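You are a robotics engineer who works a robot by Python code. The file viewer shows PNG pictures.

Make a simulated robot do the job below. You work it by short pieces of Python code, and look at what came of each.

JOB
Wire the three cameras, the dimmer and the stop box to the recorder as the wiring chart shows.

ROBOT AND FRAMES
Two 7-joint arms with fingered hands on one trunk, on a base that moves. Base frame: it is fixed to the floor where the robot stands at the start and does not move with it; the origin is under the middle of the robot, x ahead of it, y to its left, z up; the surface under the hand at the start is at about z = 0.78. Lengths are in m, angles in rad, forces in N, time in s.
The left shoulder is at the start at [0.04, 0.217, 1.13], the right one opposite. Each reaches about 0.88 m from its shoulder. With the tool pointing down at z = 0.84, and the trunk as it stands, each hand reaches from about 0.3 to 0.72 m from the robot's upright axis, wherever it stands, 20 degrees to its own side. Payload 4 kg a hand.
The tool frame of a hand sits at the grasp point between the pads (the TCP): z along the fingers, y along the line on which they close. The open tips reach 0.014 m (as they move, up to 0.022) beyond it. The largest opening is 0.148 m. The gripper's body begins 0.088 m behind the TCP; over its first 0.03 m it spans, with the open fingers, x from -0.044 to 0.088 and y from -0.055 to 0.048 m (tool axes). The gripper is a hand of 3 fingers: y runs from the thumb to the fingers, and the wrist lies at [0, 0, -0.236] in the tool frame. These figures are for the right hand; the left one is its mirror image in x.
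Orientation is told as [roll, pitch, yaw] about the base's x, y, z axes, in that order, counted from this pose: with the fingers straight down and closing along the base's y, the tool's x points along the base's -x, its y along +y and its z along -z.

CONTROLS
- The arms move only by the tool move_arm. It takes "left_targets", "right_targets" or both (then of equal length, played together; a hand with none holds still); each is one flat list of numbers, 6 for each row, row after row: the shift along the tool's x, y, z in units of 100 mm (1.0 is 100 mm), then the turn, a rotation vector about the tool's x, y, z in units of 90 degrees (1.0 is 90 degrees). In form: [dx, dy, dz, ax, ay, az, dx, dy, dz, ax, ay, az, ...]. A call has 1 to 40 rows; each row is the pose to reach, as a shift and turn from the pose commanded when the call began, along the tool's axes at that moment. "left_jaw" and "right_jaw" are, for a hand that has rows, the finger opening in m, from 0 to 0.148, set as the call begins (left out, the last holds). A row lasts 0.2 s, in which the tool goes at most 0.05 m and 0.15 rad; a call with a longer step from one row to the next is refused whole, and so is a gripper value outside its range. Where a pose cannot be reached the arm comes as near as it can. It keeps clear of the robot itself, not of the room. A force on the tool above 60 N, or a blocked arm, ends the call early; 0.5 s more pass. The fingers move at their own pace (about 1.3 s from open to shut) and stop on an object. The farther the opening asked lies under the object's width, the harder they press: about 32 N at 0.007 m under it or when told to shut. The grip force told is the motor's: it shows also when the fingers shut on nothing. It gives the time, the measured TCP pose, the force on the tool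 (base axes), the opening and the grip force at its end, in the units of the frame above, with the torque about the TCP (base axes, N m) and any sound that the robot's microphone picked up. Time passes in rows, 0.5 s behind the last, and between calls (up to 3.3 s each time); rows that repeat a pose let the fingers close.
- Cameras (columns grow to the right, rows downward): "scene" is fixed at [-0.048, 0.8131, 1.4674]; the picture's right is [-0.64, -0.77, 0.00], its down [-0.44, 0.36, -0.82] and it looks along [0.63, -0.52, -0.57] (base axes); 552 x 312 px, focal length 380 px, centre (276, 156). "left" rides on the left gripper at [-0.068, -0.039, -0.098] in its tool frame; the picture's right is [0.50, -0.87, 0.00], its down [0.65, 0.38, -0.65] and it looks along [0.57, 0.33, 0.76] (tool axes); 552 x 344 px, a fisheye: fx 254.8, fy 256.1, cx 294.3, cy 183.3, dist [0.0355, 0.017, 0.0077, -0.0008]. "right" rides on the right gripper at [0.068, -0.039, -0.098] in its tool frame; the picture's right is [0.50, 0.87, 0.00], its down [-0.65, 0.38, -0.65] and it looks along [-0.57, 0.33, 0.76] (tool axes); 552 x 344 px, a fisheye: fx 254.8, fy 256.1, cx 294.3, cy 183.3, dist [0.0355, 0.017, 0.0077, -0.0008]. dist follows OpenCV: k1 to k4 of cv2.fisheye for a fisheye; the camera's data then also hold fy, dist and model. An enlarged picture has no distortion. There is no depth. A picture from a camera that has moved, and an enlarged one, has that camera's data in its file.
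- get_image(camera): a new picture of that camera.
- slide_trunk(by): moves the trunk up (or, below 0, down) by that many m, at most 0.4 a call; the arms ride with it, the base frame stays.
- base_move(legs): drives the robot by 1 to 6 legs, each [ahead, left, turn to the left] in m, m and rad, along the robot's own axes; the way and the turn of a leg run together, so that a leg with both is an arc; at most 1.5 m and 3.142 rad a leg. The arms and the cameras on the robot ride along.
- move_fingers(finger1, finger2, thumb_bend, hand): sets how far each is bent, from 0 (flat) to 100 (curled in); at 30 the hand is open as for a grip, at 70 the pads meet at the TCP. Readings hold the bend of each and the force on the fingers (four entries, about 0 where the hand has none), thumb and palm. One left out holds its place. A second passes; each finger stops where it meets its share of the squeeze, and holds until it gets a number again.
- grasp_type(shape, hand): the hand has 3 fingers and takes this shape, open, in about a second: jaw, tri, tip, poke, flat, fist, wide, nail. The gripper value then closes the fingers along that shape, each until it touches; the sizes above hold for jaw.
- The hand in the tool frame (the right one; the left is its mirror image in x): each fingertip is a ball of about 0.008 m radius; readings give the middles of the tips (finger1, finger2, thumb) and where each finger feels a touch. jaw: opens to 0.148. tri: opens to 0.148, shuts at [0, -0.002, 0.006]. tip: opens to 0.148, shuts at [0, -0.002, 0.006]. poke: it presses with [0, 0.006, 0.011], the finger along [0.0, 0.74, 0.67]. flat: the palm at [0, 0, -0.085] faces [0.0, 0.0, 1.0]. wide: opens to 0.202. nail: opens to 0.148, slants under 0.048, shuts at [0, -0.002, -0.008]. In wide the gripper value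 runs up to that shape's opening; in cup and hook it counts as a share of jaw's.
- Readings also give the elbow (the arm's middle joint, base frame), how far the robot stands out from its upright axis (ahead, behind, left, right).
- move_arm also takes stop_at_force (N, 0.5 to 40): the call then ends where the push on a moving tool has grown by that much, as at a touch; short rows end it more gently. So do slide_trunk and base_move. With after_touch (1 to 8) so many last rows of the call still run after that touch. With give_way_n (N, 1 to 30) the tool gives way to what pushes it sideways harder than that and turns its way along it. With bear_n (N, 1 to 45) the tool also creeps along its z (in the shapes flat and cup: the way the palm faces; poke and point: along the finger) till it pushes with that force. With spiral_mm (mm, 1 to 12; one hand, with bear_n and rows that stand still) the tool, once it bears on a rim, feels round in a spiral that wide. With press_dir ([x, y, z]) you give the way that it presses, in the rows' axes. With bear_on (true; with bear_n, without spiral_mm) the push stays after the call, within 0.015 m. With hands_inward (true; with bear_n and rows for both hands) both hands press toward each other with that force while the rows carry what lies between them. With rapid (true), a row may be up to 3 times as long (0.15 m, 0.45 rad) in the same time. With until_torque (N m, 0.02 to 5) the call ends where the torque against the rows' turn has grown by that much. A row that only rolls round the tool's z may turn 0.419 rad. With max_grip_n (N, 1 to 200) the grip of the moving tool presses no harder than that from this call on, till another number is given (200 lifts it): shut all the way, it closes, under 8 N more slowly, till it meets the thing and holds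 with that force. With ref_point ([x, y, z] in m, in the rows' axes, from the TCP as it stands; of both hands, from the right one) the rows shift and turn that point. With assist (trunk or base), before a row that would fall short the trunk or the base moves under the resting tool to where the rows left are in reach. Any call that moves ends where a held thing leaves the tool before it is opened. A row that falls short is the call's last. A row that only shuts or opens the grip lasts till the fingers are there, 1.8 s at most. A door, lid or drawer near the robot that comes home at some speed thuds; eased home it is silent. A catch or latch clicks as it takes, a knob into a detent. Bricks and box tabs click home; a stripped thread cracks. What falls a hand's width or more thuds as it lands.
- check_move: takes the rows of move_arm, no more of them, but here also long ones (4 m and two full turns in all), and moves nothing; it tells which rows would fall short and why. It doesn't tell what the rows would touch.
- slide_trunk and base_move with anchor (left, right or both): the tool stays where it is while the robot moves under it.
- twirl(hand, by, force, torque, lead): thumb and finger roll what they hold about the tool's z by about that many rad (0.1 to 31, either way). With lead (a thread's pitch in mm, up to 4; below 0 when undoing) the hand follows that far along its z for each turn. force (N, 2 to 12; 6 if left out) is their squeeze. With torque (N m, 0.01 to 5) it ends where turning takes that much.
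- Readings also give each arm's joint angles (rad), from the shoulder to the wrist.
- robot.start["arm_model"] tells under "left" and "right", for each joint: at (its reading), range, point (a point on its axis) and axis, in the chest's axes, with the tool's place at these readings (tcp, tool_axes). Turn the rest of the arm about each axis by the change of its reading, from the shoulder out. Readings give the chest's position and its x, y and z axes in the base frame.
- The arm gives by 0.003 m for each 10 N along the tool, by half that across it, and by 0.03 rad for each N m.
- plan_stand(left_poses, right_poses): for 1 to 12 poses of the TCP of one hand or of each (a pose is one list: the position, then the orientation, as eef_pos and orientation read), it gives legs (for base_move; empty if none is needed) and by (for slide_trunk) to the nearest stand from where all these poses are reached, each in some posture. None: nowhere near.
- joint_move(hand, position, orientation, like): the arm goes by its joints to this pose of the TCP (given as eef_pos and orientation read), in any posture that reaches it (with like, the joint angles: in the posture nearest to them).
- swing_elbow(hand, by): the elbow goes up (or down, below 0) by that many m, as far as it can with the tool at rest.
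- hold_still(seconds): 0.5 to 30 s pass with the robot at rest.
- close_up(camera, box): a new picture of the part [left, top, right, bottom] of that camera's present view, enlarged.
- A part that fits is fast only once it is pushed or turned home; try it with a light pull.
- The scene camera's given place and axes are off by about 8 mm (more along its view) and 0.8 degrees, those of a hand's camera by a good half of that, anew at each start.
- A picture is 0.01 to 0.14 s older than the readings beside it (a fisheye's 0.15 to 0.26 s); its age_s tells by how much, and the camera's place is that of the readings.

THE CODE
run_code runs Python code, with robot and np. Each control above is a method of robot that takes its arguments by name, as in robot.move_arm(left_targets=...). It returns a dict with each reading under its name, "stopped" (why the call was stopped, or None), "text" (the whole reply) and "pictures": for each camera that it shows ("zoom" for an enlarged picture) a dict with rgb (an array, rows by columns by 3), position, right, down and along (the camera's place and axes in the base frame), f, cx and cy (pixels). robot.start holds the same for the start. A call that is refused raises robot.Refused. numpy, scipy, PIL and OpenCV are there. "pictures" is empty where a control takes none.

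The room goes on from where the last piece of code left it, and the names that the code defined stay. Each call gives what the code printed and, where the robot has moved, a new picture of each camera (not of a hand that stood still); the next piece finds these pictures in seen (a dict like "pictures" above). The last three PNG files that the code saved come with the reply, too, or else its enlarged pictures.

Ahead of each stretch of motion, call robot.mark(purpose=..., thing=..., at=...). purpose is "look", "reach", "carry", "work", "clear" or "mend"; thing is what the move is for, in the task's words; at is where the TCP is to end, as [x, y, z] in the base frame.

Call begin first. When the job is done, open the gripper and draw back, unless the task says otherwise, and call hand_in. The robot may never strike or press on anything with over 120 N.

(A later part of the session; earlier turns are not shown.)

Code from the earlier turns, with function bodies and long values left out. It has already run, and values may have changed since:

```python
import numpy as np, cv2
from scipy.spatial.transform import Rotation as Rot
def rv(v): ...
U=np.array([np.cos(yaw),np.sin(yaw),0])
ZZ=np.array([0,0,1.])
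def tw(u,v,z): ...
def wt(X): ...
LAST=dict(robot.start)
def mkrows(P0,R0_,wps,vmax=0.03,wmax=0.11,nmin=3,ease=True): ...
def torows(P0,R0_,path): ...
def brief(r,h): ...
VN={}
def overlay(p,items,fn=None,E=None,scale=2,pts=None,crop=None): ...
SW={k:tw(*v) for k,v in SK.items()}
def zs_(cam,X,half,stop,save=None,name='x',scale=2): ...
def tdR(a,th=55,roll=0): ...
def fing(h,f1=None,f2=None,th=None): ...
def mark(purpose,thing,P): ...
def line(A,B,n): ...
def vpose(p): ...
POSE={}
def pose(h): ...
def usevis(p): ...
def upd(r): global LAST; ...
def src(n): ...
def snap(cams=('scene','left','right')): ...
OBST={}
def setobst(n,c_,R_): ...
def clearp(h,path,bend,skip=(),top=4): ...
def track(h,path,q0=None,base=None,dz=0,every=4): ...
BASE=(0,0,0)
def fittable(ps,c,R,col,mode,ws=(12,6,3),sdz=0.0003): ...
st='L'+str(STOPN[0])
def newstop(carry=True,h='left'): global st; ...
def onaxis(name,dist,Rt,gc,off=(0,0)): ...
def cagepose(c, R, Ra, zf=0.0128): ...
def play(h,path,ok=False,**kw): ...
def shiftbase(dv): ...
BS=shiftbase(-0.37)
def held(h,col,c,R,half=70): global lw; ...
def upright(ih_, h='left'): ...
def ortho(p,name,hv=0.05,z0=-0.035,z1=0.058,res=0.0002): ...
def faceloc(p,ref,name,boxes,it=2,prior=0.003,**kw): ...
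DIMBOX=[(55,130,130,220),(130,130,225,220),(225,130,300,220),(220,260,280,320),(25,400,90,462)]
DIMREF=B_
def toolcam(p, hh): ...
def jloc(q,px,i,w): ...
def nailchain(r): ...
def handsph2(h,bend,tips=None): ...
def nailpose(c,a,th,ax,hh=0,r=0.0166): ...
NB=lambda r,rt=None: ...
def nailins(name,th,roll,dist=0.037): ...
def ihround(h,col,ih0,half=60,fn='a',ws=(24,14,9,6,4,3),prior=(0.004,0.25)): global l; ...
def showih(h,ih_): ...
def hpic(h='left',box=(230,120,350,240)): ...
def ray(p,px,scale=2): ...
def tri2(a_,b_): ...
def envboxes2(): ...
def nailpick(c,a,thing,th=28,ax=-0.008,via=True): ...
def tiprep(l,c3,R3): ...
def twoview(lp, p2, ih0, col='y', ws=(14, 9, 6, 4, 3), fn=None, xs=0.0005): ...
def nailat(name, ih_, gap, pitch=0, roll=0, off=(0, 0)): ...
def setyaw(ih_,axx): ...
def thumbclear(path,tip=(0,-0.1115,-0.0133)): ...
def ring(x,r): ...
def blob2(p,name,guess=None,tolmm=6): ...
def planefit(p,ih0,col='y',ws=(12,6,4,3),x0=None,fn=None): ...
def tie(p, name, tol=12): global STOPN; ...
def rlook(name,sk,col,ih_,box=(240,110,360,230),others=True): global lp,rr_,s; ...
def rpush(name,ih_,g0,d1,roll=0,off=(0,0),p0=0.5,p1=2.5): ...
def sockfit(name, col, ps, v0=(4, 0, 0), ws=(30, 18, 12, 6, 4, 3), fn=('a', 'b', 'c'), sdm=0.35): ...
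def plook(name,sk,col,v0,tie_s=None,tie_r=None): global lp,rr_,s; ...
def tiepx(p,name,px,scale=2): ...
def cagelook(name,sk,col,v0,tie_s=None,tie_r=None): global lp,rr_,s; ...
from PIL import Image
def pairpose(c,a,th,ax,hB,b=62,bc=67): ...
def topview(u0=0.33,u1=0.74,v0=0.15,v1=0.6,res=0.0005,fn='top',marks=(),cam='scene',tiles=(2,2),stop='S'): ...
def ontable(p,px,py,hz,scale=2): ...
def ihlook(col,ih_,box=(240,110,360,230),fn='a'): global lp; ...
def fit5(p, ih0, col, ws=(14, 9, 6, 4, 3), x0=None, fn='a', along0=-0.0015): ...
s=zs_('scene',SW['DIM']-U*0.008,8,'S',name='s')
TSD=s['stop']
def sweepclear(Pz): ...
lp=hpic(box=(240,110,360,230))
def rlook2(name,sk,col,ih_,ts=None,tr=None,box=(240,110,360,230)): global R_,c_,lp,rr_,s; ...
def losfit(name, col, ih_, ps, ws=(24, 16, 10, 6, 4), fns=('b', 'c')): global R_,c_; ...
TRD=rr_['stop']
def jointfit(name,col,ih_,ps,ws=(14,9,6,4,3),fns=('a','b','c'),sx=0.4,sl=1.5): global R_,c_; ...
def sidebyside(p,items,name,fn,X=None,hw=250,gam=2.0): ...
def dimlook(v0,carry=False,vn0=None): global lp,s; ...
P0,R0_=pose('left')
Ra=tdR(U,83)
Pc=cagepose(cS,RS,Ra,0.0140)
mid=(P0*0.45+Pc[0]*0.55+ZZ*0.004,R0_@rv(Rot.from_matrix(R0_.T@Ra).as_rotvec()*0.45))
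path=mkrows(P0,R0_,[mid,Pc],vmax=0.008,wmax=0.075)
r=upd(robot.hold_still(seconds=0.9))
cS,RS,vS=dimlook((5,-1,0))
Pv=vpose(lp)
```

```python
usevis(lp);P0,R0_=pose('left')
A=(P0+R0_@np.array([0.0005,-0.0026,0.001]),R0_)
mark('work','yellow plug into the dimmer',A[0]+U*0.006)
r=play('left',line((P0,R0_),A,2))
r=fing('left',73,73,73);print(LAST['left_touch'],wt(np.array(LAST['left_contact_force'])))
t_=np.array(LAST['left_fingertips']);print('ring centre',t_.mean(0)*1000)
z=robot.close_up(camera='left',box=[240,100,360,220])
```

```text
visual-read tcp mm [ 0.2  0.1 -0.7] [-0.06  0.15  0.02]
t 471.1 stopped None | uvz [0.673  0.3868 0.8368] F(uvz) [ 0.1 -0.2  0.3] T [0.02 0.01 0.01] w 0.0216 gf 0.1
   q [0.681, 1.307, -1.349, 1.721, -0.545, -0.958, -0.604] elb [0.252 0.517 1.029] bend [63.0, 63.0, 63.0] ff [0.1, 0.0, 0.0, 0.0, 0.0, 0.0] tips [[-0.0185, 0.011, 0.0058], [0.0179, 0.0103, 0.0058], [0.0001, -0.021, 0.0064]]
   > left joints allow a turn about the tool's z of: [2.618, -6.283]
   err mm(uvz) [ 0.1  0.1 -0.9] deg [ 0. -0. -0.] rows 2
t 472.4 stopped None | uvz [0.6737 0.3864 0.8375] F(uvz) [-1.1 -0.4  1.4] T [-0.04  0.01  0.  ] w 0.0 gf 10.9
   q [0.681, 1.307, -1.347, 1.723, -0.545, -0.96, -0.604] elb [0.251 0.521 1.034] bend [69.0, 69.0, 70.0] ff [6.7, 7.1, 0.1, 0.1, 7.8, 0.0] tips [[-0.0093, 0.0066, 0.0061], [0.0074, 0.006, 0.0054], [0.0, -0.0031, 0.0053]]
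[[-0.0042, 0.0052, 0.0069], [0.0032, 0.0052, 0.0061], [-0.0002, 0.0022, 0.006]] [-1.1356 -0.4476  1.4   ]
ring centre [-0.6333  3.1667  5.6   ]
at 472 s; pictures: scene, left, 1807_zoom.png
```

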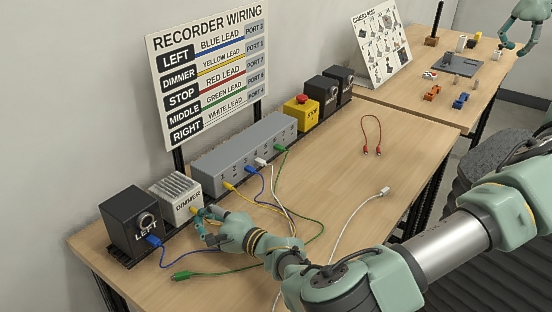

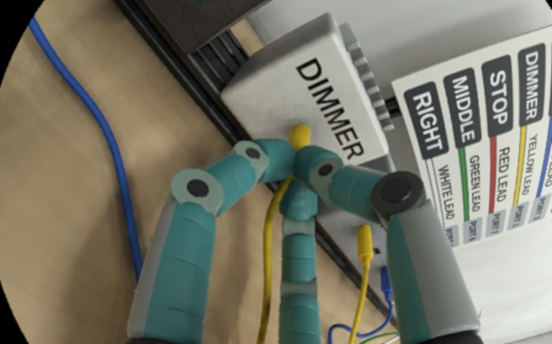

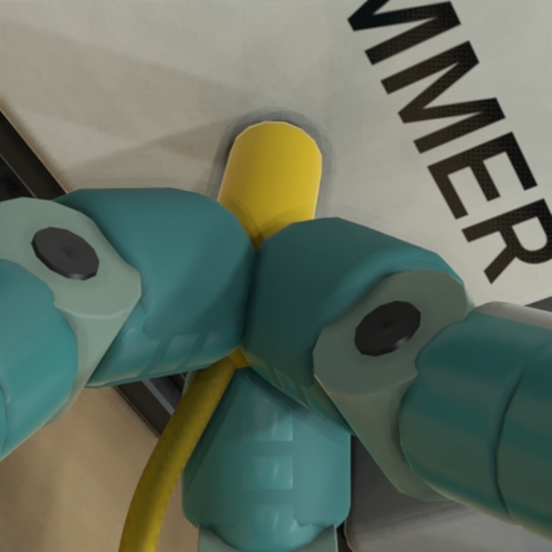

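```python
POSE['left']=(LAST['clock'],A);P0,R0_=A;gc=np.array([-0.0003,0.0026,0.0125]);gc2=np.array([0.0,0.0018,0.0125])
d0=(SW['DIM']-(P0+R0_@gc))@U;print(d0, wt(P0+R0_@gc-SW['DIM']))
B=onaxis('DIM',d0-0.002,R0_,gc,(-0.0003,0));C=onaxis('DIM',d0-0.0155,R0_,gc2,(-0.0022,0.0003))
print(wt(B[0]-P0),wt(C[0]-P0))
r=play('left',line(A,B,2)+line(B,C,6)+[C]);print(LAST['left_touch'])
z=robot.close_up(camera='left',box=[240,100,360,220])
```

```text
0.03532432446991652 [-0.0353 -0.0001 -0.0012]
[ 0.002  -0.0002  0.0012] [ 0.0154 -0.0018  0.0007]
t 474.8 stopped None | uvz [0.6804 0.3848 0.8391] F(uvz) [-20.4  -0.6   3.3] T [-0.01  0.14  0.11] w 0.0 gf 17.7
   q [0.702, 1.288, -1.344, 1.693, -0.531, -0.925, -0.637] elb [0.256 0.514 1.027] bend [68.0, 70.0, 70.0] ff [16.3, 12.9, 0.0, 0.0, 7.3, 0.0] tips [[-0.0104, 0.0058, 0.0058], [0.0079, 0.005, 0.0044], [-0.0003, -0.0013, 0.0039]]
   > left joints allow a turn about the tool's z of: [2.618, -6.283]
   > heard: snap
   err mm(uvz) [-8.7  0.2  0.9] deg [-0.23 -0.03  0.23] rows 9
[[-0.0069, 0.0062, 0.0109], [0.0023, 0.0068, 0.0119], [-0.001, 0.003, 0.0071]]
at 475 s; pictures: scene, left, 1810_zoom.png
```

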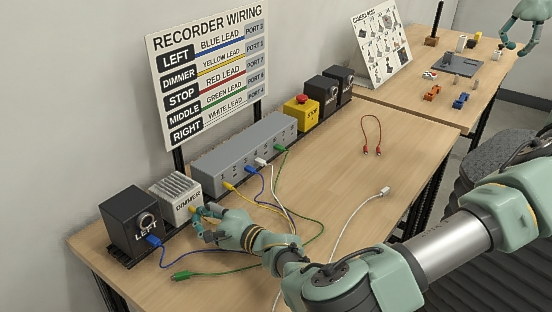

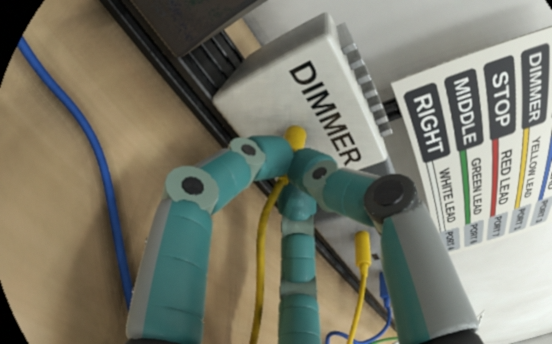

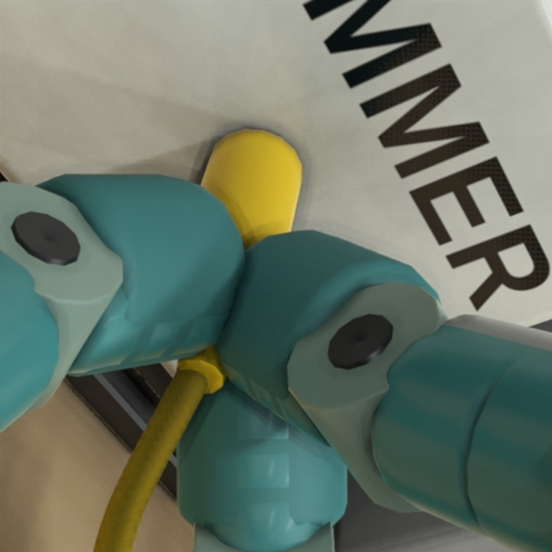

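```python
P0,R0_=pose('left');T1=(P0+tw(-0.0112,0.0018,-0.0008),R0_)
mark('clear','yellow plug in the dimmer',T1[0])
r=play('left',line((P0,R0_),T1,3));print(LAST['left_touch'])
r=fing('left',62,62,62)
r=upd(robot.hold_still(seconds=0.5))
cS,RS,vS=dimlook((9,0,0))
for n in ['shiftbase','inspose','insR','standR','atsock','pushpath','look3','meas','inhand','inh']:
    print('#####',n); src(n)
print(BS,BASE)
```

```text
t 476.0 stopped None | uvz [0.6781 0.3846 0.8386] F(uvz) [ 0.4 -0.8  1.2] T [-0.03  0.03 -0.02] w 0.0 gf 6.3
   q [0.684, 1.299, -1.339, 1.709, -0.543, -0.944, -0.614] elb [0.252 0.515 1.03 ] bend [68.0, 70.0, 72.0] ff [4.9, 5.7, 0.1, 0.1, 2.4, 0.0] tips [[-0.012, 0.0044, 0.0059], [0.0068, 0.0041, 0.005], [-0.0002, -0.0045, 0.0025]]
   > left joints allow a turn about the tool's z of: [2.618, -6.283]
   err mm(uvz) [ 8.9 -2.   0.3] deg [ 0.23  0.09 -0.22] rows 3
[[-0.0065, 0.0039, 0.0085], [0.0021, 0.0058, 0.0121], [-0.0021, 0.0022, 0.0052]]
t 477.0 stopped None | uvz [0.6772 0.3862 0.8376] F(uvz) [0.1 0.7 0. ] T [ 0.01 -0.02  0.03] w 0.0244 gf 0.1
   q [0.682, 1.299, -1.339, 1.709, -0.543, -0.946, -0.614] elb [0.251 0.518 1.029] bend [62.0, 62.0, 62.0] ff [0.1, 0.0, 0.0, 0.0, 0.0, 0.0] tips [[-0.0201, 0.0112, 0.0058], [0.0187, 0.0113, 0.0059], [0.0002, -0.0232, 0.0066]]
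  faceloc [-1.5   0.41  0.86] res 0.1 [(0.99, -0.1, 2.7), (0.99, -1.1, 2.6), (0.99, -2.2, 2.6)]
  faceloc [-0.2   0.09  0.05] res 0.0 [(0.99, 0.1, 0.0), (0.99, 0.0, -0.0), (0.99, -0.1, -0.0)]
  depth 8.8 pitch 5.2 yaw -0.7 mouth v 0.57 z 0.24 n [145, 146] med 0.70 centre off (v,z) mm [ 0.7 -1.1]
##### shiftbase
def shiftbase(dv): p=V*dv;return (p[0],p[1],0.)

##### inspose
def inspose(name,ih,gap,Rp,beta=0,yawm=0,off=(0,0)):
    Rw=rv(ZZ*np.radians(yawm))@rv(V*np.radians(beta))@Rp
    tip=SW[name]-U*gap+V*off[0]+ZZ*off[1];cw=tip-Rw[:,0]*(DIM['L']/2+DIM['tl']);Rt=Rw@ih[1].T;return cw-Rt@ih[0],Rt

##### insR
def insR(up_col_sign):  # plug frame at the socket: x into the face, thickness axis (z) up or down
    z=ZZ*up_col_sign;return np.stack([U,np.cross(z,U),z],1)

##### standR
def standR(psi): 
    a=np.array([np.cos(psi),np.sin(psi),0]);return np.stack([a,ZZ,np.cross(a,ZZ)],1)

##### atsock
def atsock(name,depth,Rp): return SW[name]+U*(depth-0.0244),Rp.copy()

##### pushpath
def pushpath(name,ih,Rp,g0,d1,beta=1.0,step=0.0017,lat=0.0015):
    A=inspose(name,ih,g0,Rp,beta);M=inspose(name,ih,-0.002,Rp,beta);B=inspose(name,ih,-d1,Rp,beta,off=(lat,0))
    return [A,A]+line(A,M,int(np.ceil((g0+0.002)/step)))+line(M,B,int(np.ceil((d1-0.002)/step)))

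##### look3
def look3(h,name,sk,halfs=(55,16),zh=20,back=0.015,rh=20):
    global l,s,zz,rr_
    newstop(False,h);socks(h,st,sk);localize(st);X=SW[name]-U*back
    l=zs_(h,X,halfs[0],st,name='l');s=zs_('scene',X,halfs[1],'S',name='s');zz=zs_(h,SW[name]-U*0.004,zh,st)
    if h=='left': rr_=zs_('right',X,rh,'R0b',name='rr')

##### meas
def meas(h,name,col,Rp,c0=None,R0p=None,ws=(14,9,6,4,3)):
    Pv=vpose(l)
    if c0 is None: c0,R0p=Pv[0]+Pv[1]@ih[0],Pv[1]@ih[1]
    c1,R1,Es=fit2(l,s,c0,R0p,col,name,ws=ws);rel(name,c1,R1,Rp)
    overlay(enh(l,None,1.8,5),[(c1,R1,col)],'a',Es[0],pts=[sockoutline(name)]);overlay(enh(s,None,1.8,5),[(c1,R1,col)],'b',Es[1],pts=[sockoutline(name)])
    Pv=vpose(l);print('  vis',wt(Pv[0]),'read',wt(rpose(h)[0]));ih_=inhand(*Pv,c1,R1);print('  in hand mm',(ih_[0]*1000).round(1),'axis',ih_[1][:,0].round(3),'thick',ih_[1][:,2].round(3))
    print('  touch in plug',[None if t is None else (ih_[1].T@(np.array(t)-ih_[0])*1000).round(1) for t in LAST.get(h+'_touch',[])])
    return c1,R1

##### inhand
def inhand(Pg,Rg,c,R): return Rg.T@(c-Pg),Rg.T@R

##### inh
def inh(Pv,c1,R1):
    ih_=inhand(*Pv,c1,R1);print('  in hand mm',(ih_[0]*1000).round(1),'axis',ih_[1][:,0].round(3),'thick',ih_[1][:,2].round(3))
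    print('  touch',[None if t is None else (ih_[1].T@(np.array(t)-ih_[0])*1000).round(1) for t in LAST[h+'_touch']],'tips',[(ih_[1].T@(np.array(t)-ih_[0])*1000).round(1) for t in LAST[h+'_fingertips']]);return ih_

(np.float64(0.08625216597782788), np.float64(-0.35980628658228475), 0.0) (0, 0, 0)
at 478 s; pictures: scene, left, a.png, b.png
```

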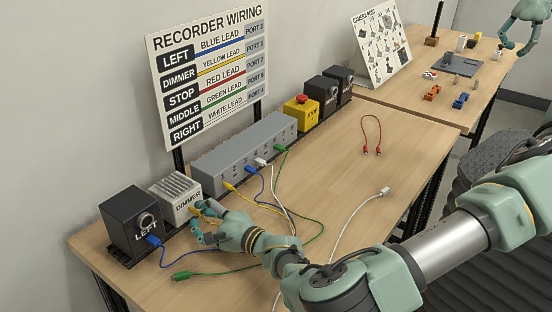

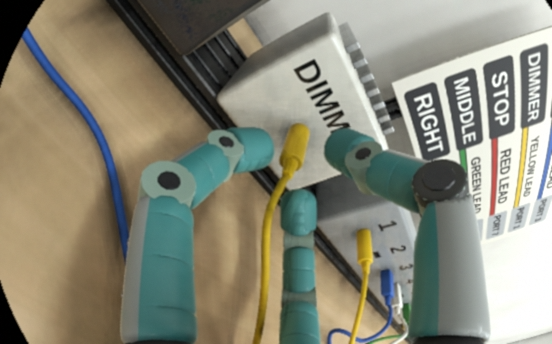

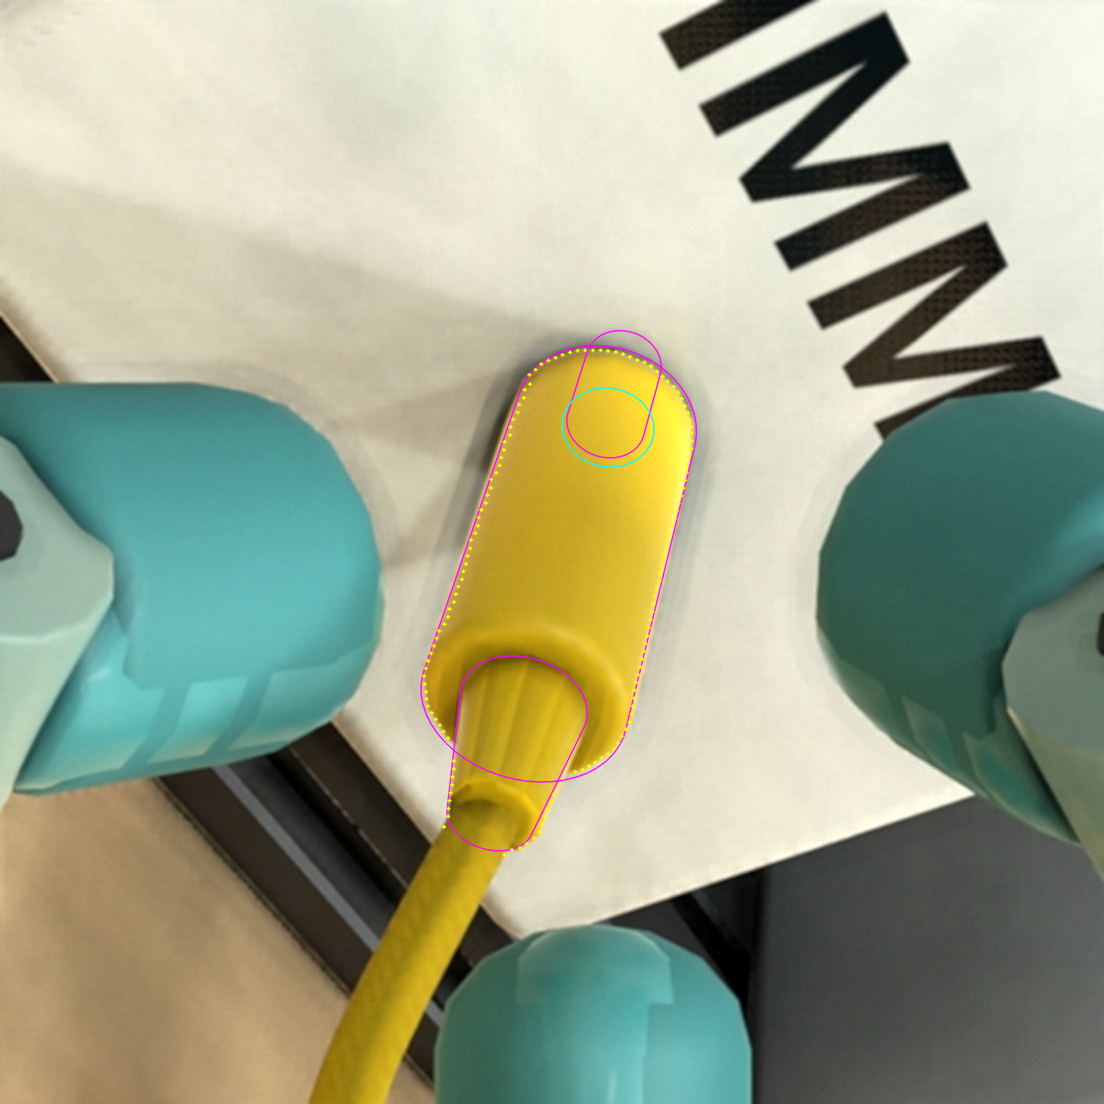

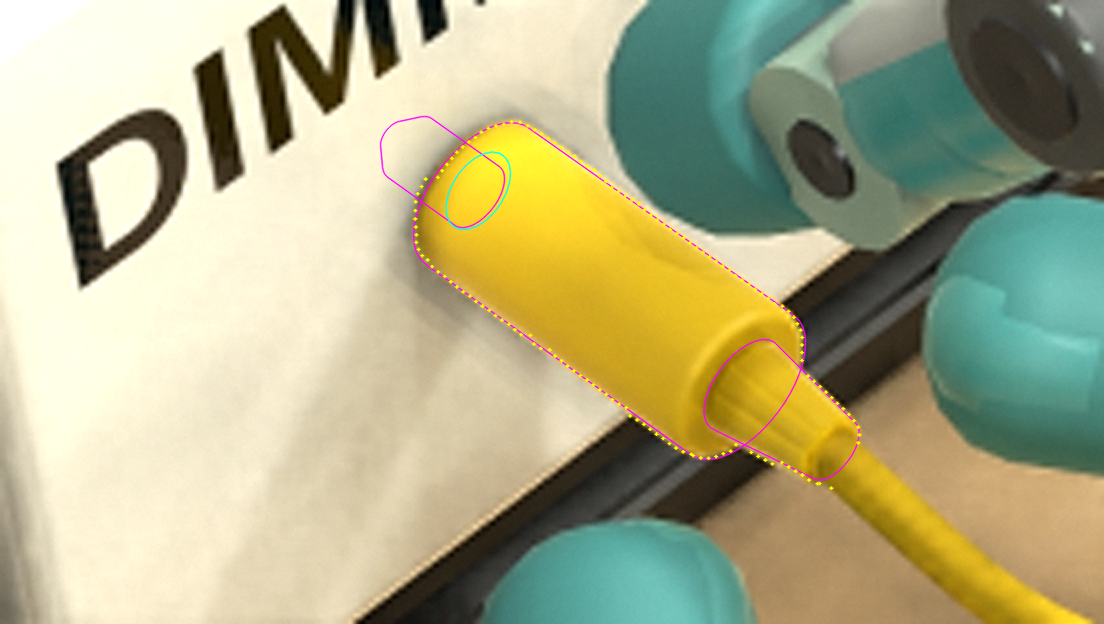

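```python
usevis(lp);P0,R0_=pose('left')
rf=R0_.T@(cS-RS[:,0]*0.0147-P0);print('rear face in tool',rf*1000)
A=(P0+R0_@(rf-np.array([0,0.0025,0.0143])),R0_);print(wt(A[0]-P0)*1000)
mark('work','yellow plug in the dimmer',A[0]+U*0.002)
if np.linalg.norm(A[0]-P0)>0.0012: r=play('left',line((P0,R0_),A,2))
else: A=(P0,R0_)
r=fing('left',73,73,73);print(LAST['left_touch'],wt(np.array(LAST['left_contact_force'])))
t_=np.array(LAST['left_fingertips']);print('ring centre',t_.mean(0)*1000)
z=robot.close_up(camera='left',box=[240,100,360,220])
```

```text
visual-read tcp mm [-0.2  0.1 -0.8] [-0.01  0.15 -0.03]
rear face in tool [-2.0106  3.6781 14.0078]
[-0.4227  2.014  -1.1319]
t 478.4 stopped None | uvz [0.6773 0.3885 0.8364] F(uvz) [ 0.8 -0.5  0.7] T [ 0.04 -0.01 -0.01] w 0.0245 gf 0.0
   q [0.679, 1.299, -1.339, 1.702, -0.553, -0.942, -0.604] elb [0.252 0.516 1.029] bend [62.0, 62.0, 62.0] ff [0.0, 0.1, 0.0, 0.1, 0.0, 0.0] tips [[-0.0201, 0.0112, 0.0058], [0.0207, 0.0112, 0.0057], [0.0002, -0.0232, 0.0066]]
   > left joints allow a turn about the tool's z of: [2.618, -6.283]
   err mm(uvz) [ 0.4  0.5 -0.2] deg [-0. -0. -0.] rows 2
t 479.8 stopped None | uvz [0.6759 0.3882 0.836 ] F(uvz) [-0.9  0.3  1.3] T [-0.01 -0.03 -0.01] w 0.0 gf 10.7
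   q [0.677, 1.3, -1.339, 1.703, -0.553, -0.944, -0.604] elb [0.251 0.517 1.028] bend [69.0, 69.0, 70.0] ff [7.9, 6.3, 0.0, 0.1, 7.8, 0.0] tips [[-0.008, 0.0055, 0.0046], [0.0087, 0.0054, 0.0067], [-0.0004, -0.0039, 0.0049]]
[[-0.0036, 0.0036, 0.0061], [0.004, 0.005, 0.0062], [-0.0004, 0.0003, 0.0066]] [-0.9491  0.3304  1.3   ]
ring centre [0.1    2.3333 5.4   ]
at 480 s; pictures: scene, left, 1824_zoom.png
```

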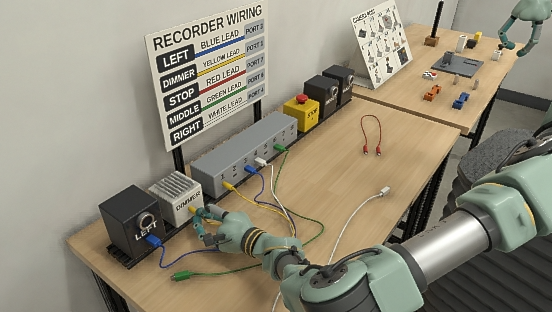

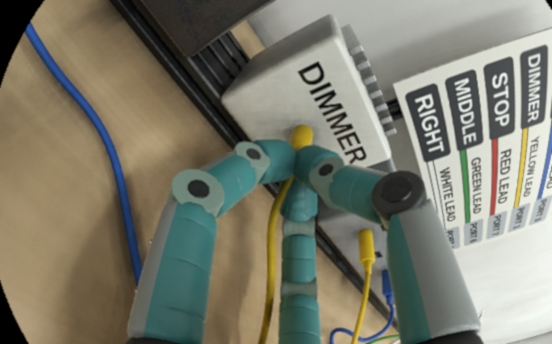

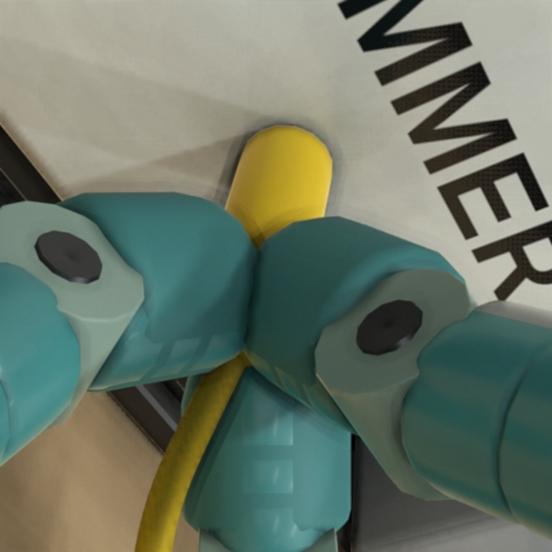

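```python
POSE['left']=(LAST['clock'],A);P0,R0_=A;gc=np.array([0.0,0.003,0.0063])
d0=(SW['DIM']-(P0+R0_@gc))@U;print(d0, wt(P0+R0_@gc-SW['DIM']))
B=onaxis('DIM',d0-0.0015,R0_,gc,(0,0.0008));C=onaxis('DIM',d0-0.008,R0_,gc,(-0.0008,0.0008))
print(wt(B[0]-P0),wt(C[0]-P0))
r=play('left',line(A,B,2)+line(B,C,3)+[C,C]);print(LAST['left_touch'])
cS,RS,vS=dimlook((9,2,0))
```

```text
0.03783561216652626 [-0.0378  0.0009 -0.002 ]
[ 0.0015 -0.0009  0.0028] [ 0.008  -0.0017  0.0028]
t 481.6 stopped None | uvz [0.6792 0.3866 0.838 ] F(uvz) [-11.6   1.8  -1.6] T [0.01 0.06 0.  ] w 0.0 gf 12.2
   q [0.689, 1.295, -1.337, 1.7, -0.536, -0.927, -0.63] elb [0.253 0.515 1.029] bend [70.0, 69.0, 71.0] ff [12.0, 9.8, 0.0, 0.1, 3.4, 0.0] tips [[-0.0084, 0.0035, 0.0047], [0.0104, 0.0032, 0.0047], [0.0, -0.0068, 0.0044]]
   > left joints allow a turn about the tool's z of: [2.618, -6.283]
   err mm(uvz) [-4.7  0.1 -0.8] deg [-0.46  0.17  0.02] rows 7
[[-0.0034, 0.0055, 0.0121], [0.0053, 0.0042, 0.0095], [0.001, -0.0008, 0.0072]]
  faceloc [ 0.71  0.99 -1.53] res 0.3 [(0.99, 6.0, -6.7), (0.99, 6.5, -6.8), (0.99, 7.0, -7.0)]
  faceloc [ 0.07 -0.03 -0.01] res 0.2 [(0.99, -0.0, 0.2), (0.99, 0.0, 0.0), (0.99, 0.1, -0.2)]
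  depth 9.4 pitch 3.6 yaw 3.0 mouth v 0.09 z 0.03 n [69, 84] med 0.49 centre off (v,z) mm [-0.7 -0.9]
at 482 s; pictures: scene, left, a.png, b.png
```

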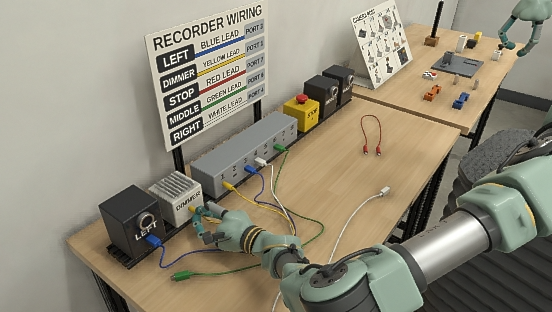

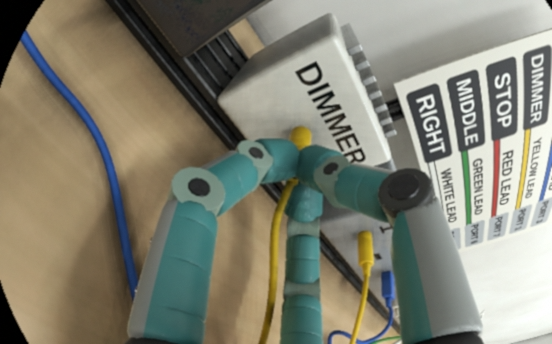

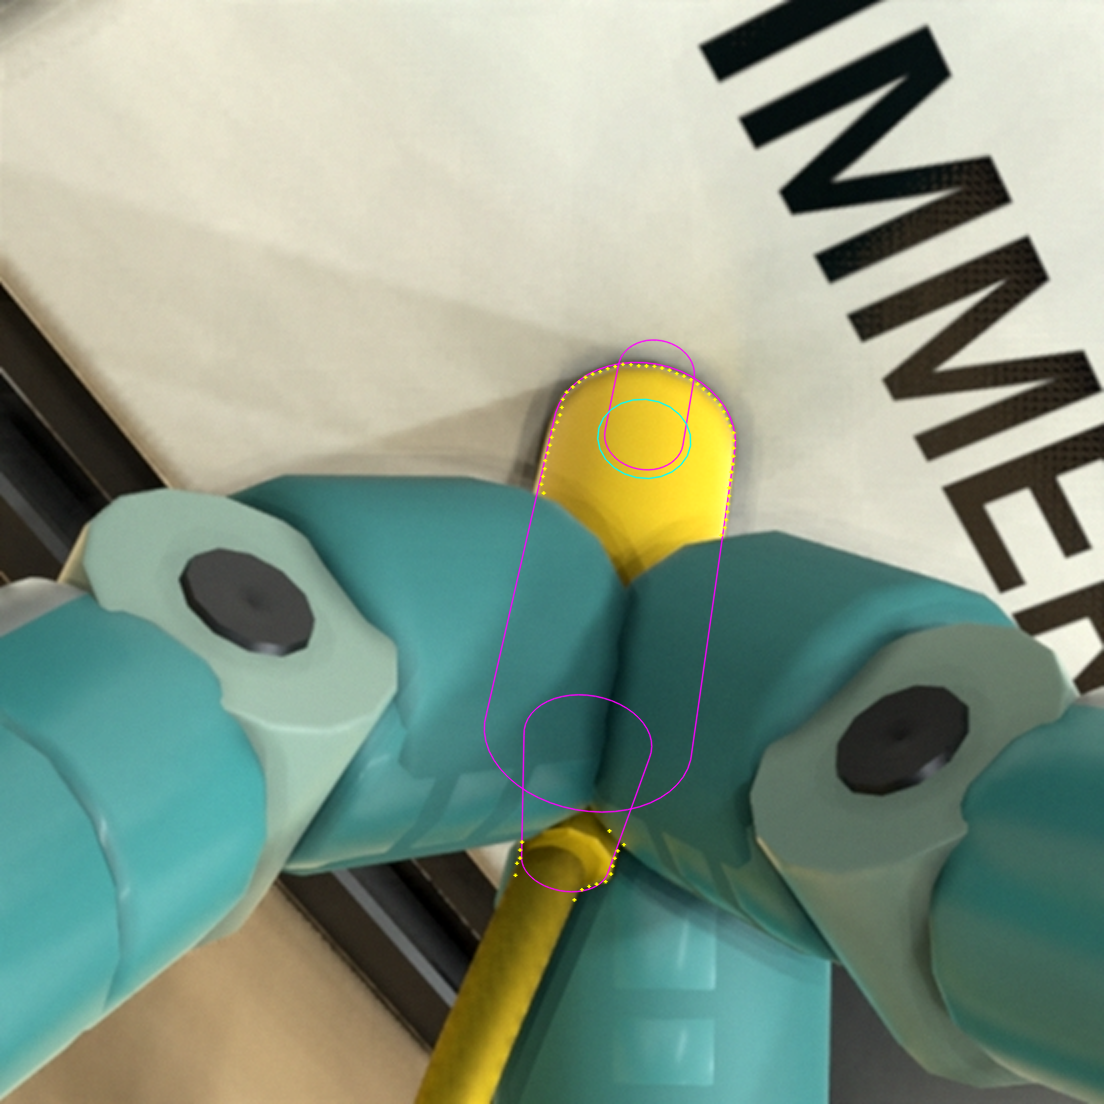

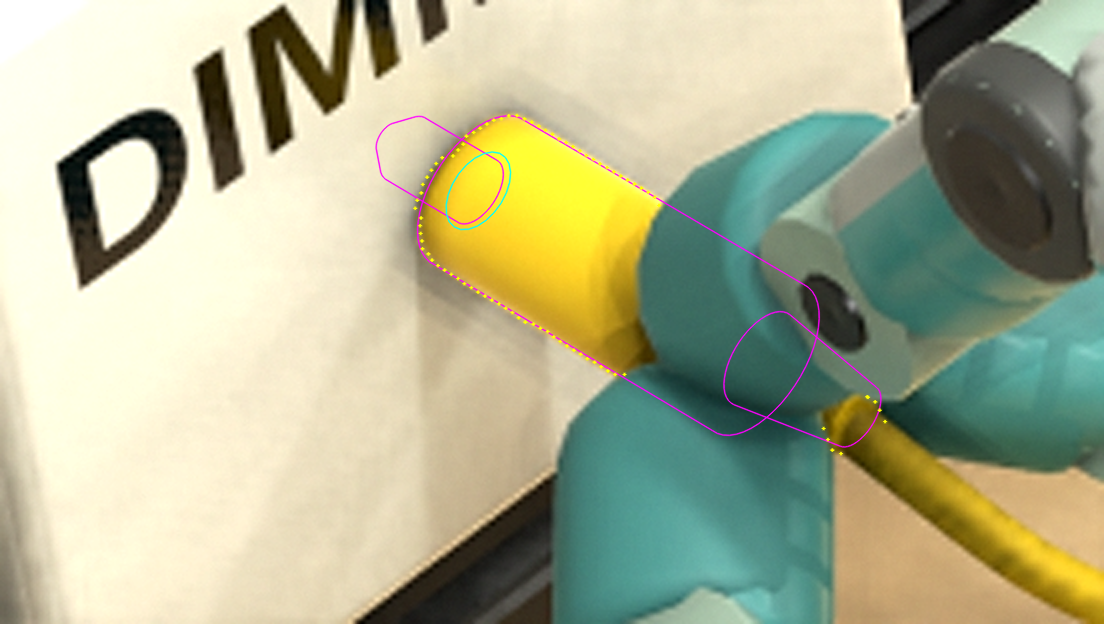

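```python
P0,R0_=pose('left');T1=(P0+tw(-0.0062,0.0014,0.0),R0_)
mark('clear','yellow plug in the dimmer',T1[0])
r=play('left',line((P0,R0_),T1,2));print(LAST['left_touch'])
r=fing('left',62,62,62)
r=upd(robot.hold_still(seconds=0.5))
cS,RS,vS=dimlook((9,1,0))
rr_=zs_('right',SW['DIM']-U*0.012,8,TRD,name='rr');VN[TRD]=VN[TRD].copy();faceloc(rr_,DIMREF,'DIM',DIMBOX[:3])
cS,RS,vS=sockfit('DIM','y',[lp,s,rr_],v0=tuple(vS[:3]),ws=(12,6,4,3))
```

```text
t 483.0 stopped None | uvz [0.6785 0.3883 0.8393] F(uvz) [ 0.8 -1.  -1. ] T [-0.01  0.02 -0.06] w 0.0 gf 10.0
   q [0.682, 1.304, -1.333, 1.705, -0.55, -0.93, -0.613] elb [0.251 0.518 1.032] bend [70.0, 68.0, 73.0] ff [6.7, 9.4, 0.0, 0.0, 4.7, 0.0] tips [[-0.0087, 0.0046, 0.0053], [0.0107, 0.0052, 0.0057], [0.0001, -0.0018, 0.003]]
   > left joints allow a turn about the tool's z of: [2.618, -6.283]
   err mm(uvz) [5.5 0.3 1.3] deg [ 0.34  0.08 -0.22] rows 2
[[-0.0026, 0.0079, 0.01], [0.0063, 0.0058, 0.0112], [0.0005, 0.0028, 0.0055]]
t 484.6 stopped None | uvz [0.6782 0.3888 0.8392] F(uvz) [ 0.4 -0.8 -0.4] T [-0.02  0.03 -0.01] w 0.0246 gf 0.1
   q [0.681, 1.304, -1.333, 1.703, -0.55, -0.934, -0.611] elb [0.251 0.518 1.032] bend [62.0, 62.0, 62.0] ff [0.0, 0.0, 0.0, 0.0, 0.0, 0.0] tips [[-0.0193, 0.0109, 0.0059], [0.0208, 0.0116, 0.0049], [-0.0003, -0.0241, 0.006]]
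  faceloc [-0.05  0.6  -0.75] res 0.1 [(0.99, 2.9, -3.7), (0.99, 3.0, -3.8), (0.86, 2.8, -3.8)]
  faceloc [-0.01  0.01  0.  ] res 0.1 [(0.99, -0.0, 0.1), (0.99, 0.1, -0.0), (0.86, -0.0, -0.1)]
  depth 8.9 pitch 4.4 yaw 0.2 mouth v 0.52 z 0.27 n [147, 129] med 0.74 centre off (v,z) mm [ 0.5 -0.9]
  faceloc [-1.57  0.7   2.32] res 0.7 [(0.97, 17.1, 7.5), (0.97, 16.5, 6.8), (0.97, 16.0, 6.7)]
  faceloc [-0.28 -0.48  0.17] res 0.7 [(0.98, 0.2, 0.6), (0.97, -0.1, -0.1), (0.97, -0.4, -0.3)]
  depth 8.9 pitch 4.3 yaw -0.1 mouth v 0.39 z 0.21 n [147, 128, 64] med 0.61 centre off (v,z) mm [ 0.4 -0.9]
at 485 s; pictures: scene, left, a.png, b.png, c.png
```

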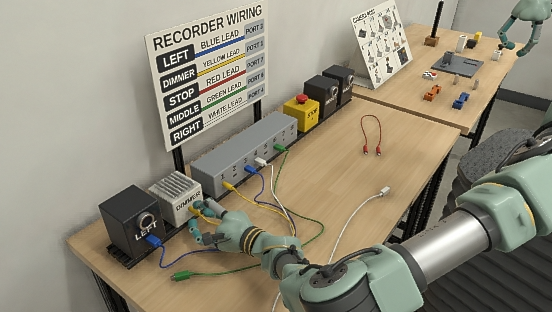

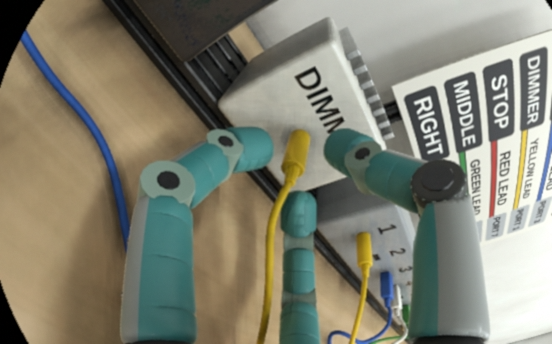

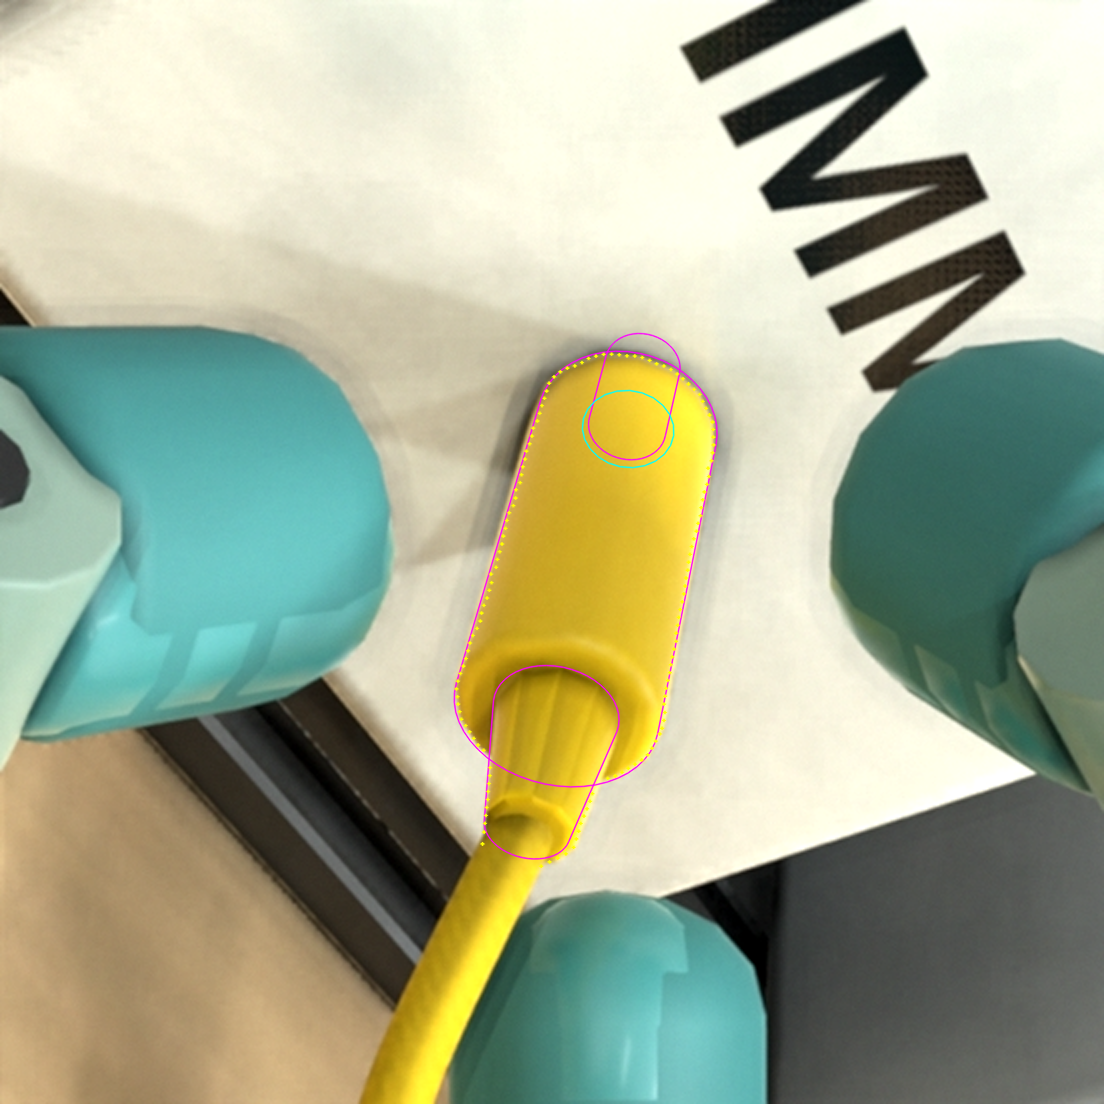

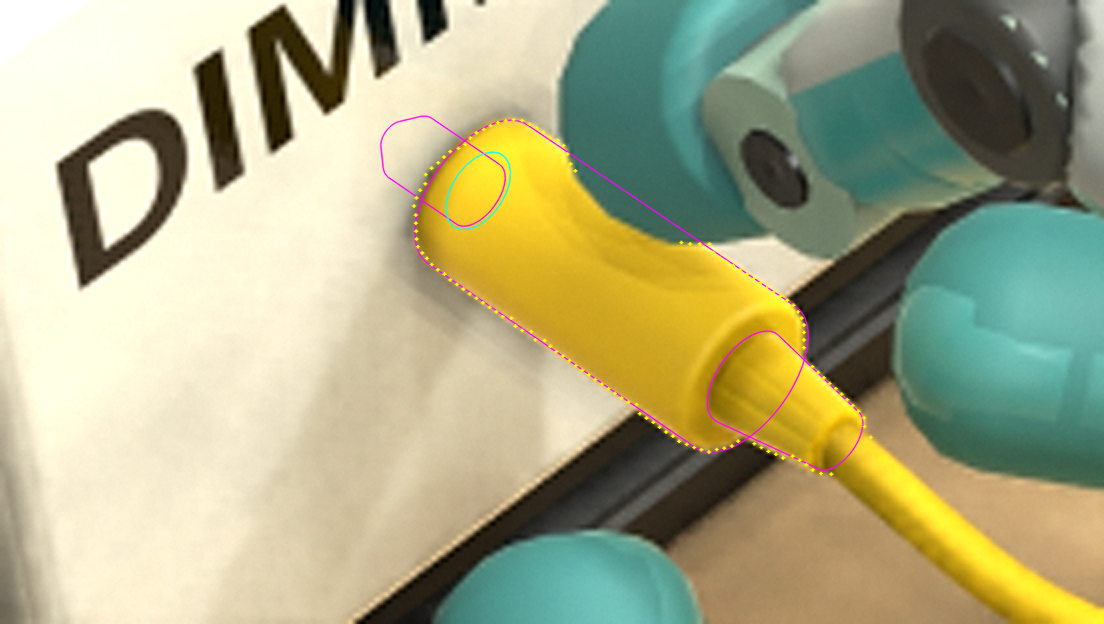

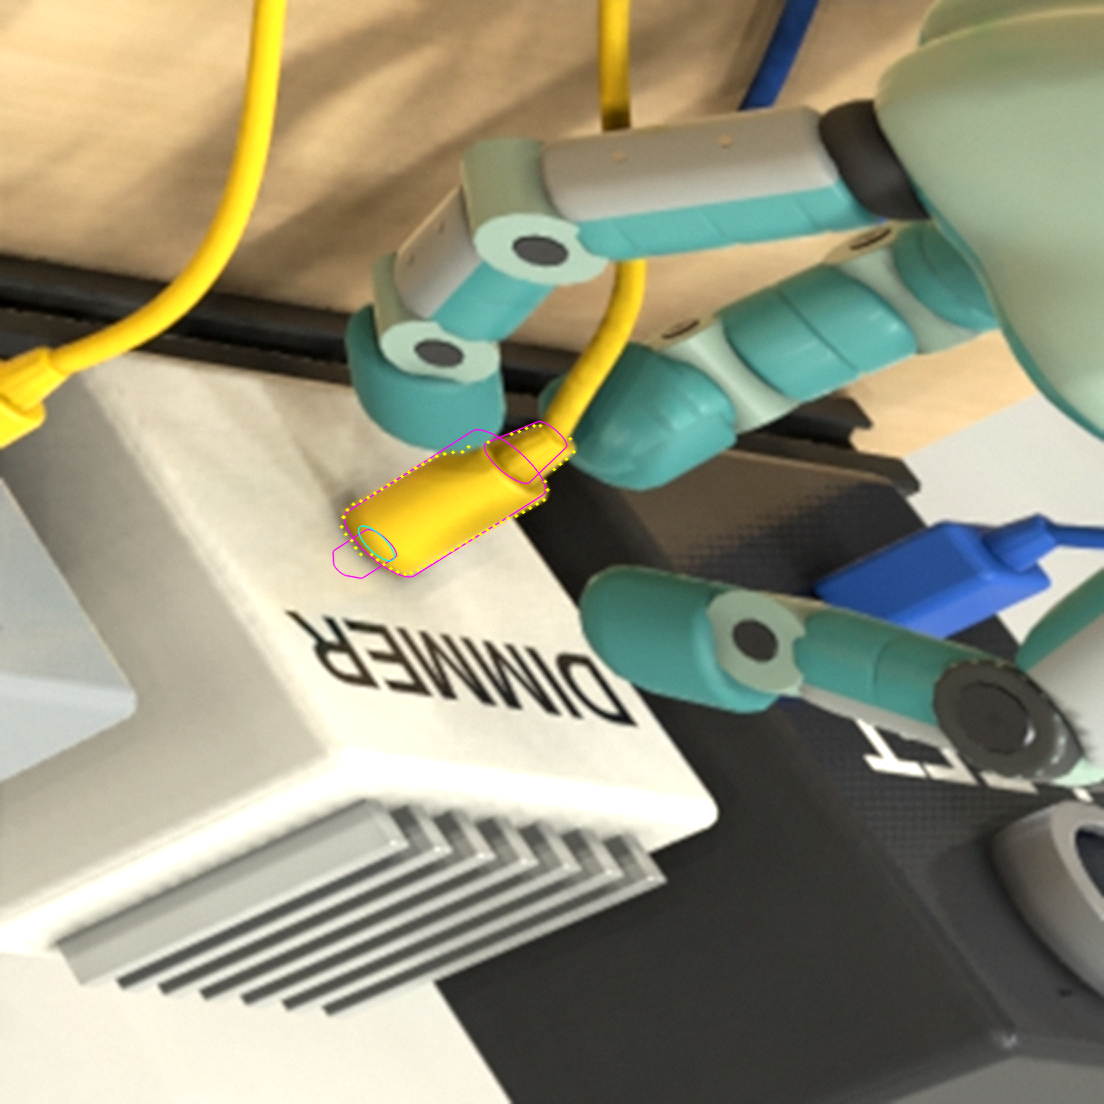

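```python
setobst('y1',cS,RS);snap()
topview(0.30,0.74,-0.45,0.60,0.001,'top3',tiles=(2,4))
cg,Rg=OBST['g2'];ps_=zs_('scene',cg,16,'S',name='s');pr=zs_('right',cg,10,TRD,name='rr')
cg,Rg,Es=fittable([ps_],cg,Rg,'g','stand');_=overlay(ps_,[(cg,Rg,'g')],'a',Es[0]);setobst('g2',cg,Rg)
z=zs_('right',tw(0.5,0.25,0.785),60,TRD,name='rr');Image.fromarray(z['rgb']).resize((1104,1104),Image.LANCZOS).save('d9.png')
```

```text
table fit uvz [0.6173 0.5109 0.7872] yaw 56.1 dz 0.0 n [245] med 0.68
at 485 s; pictures: top3.png, a.png, d9.png
```

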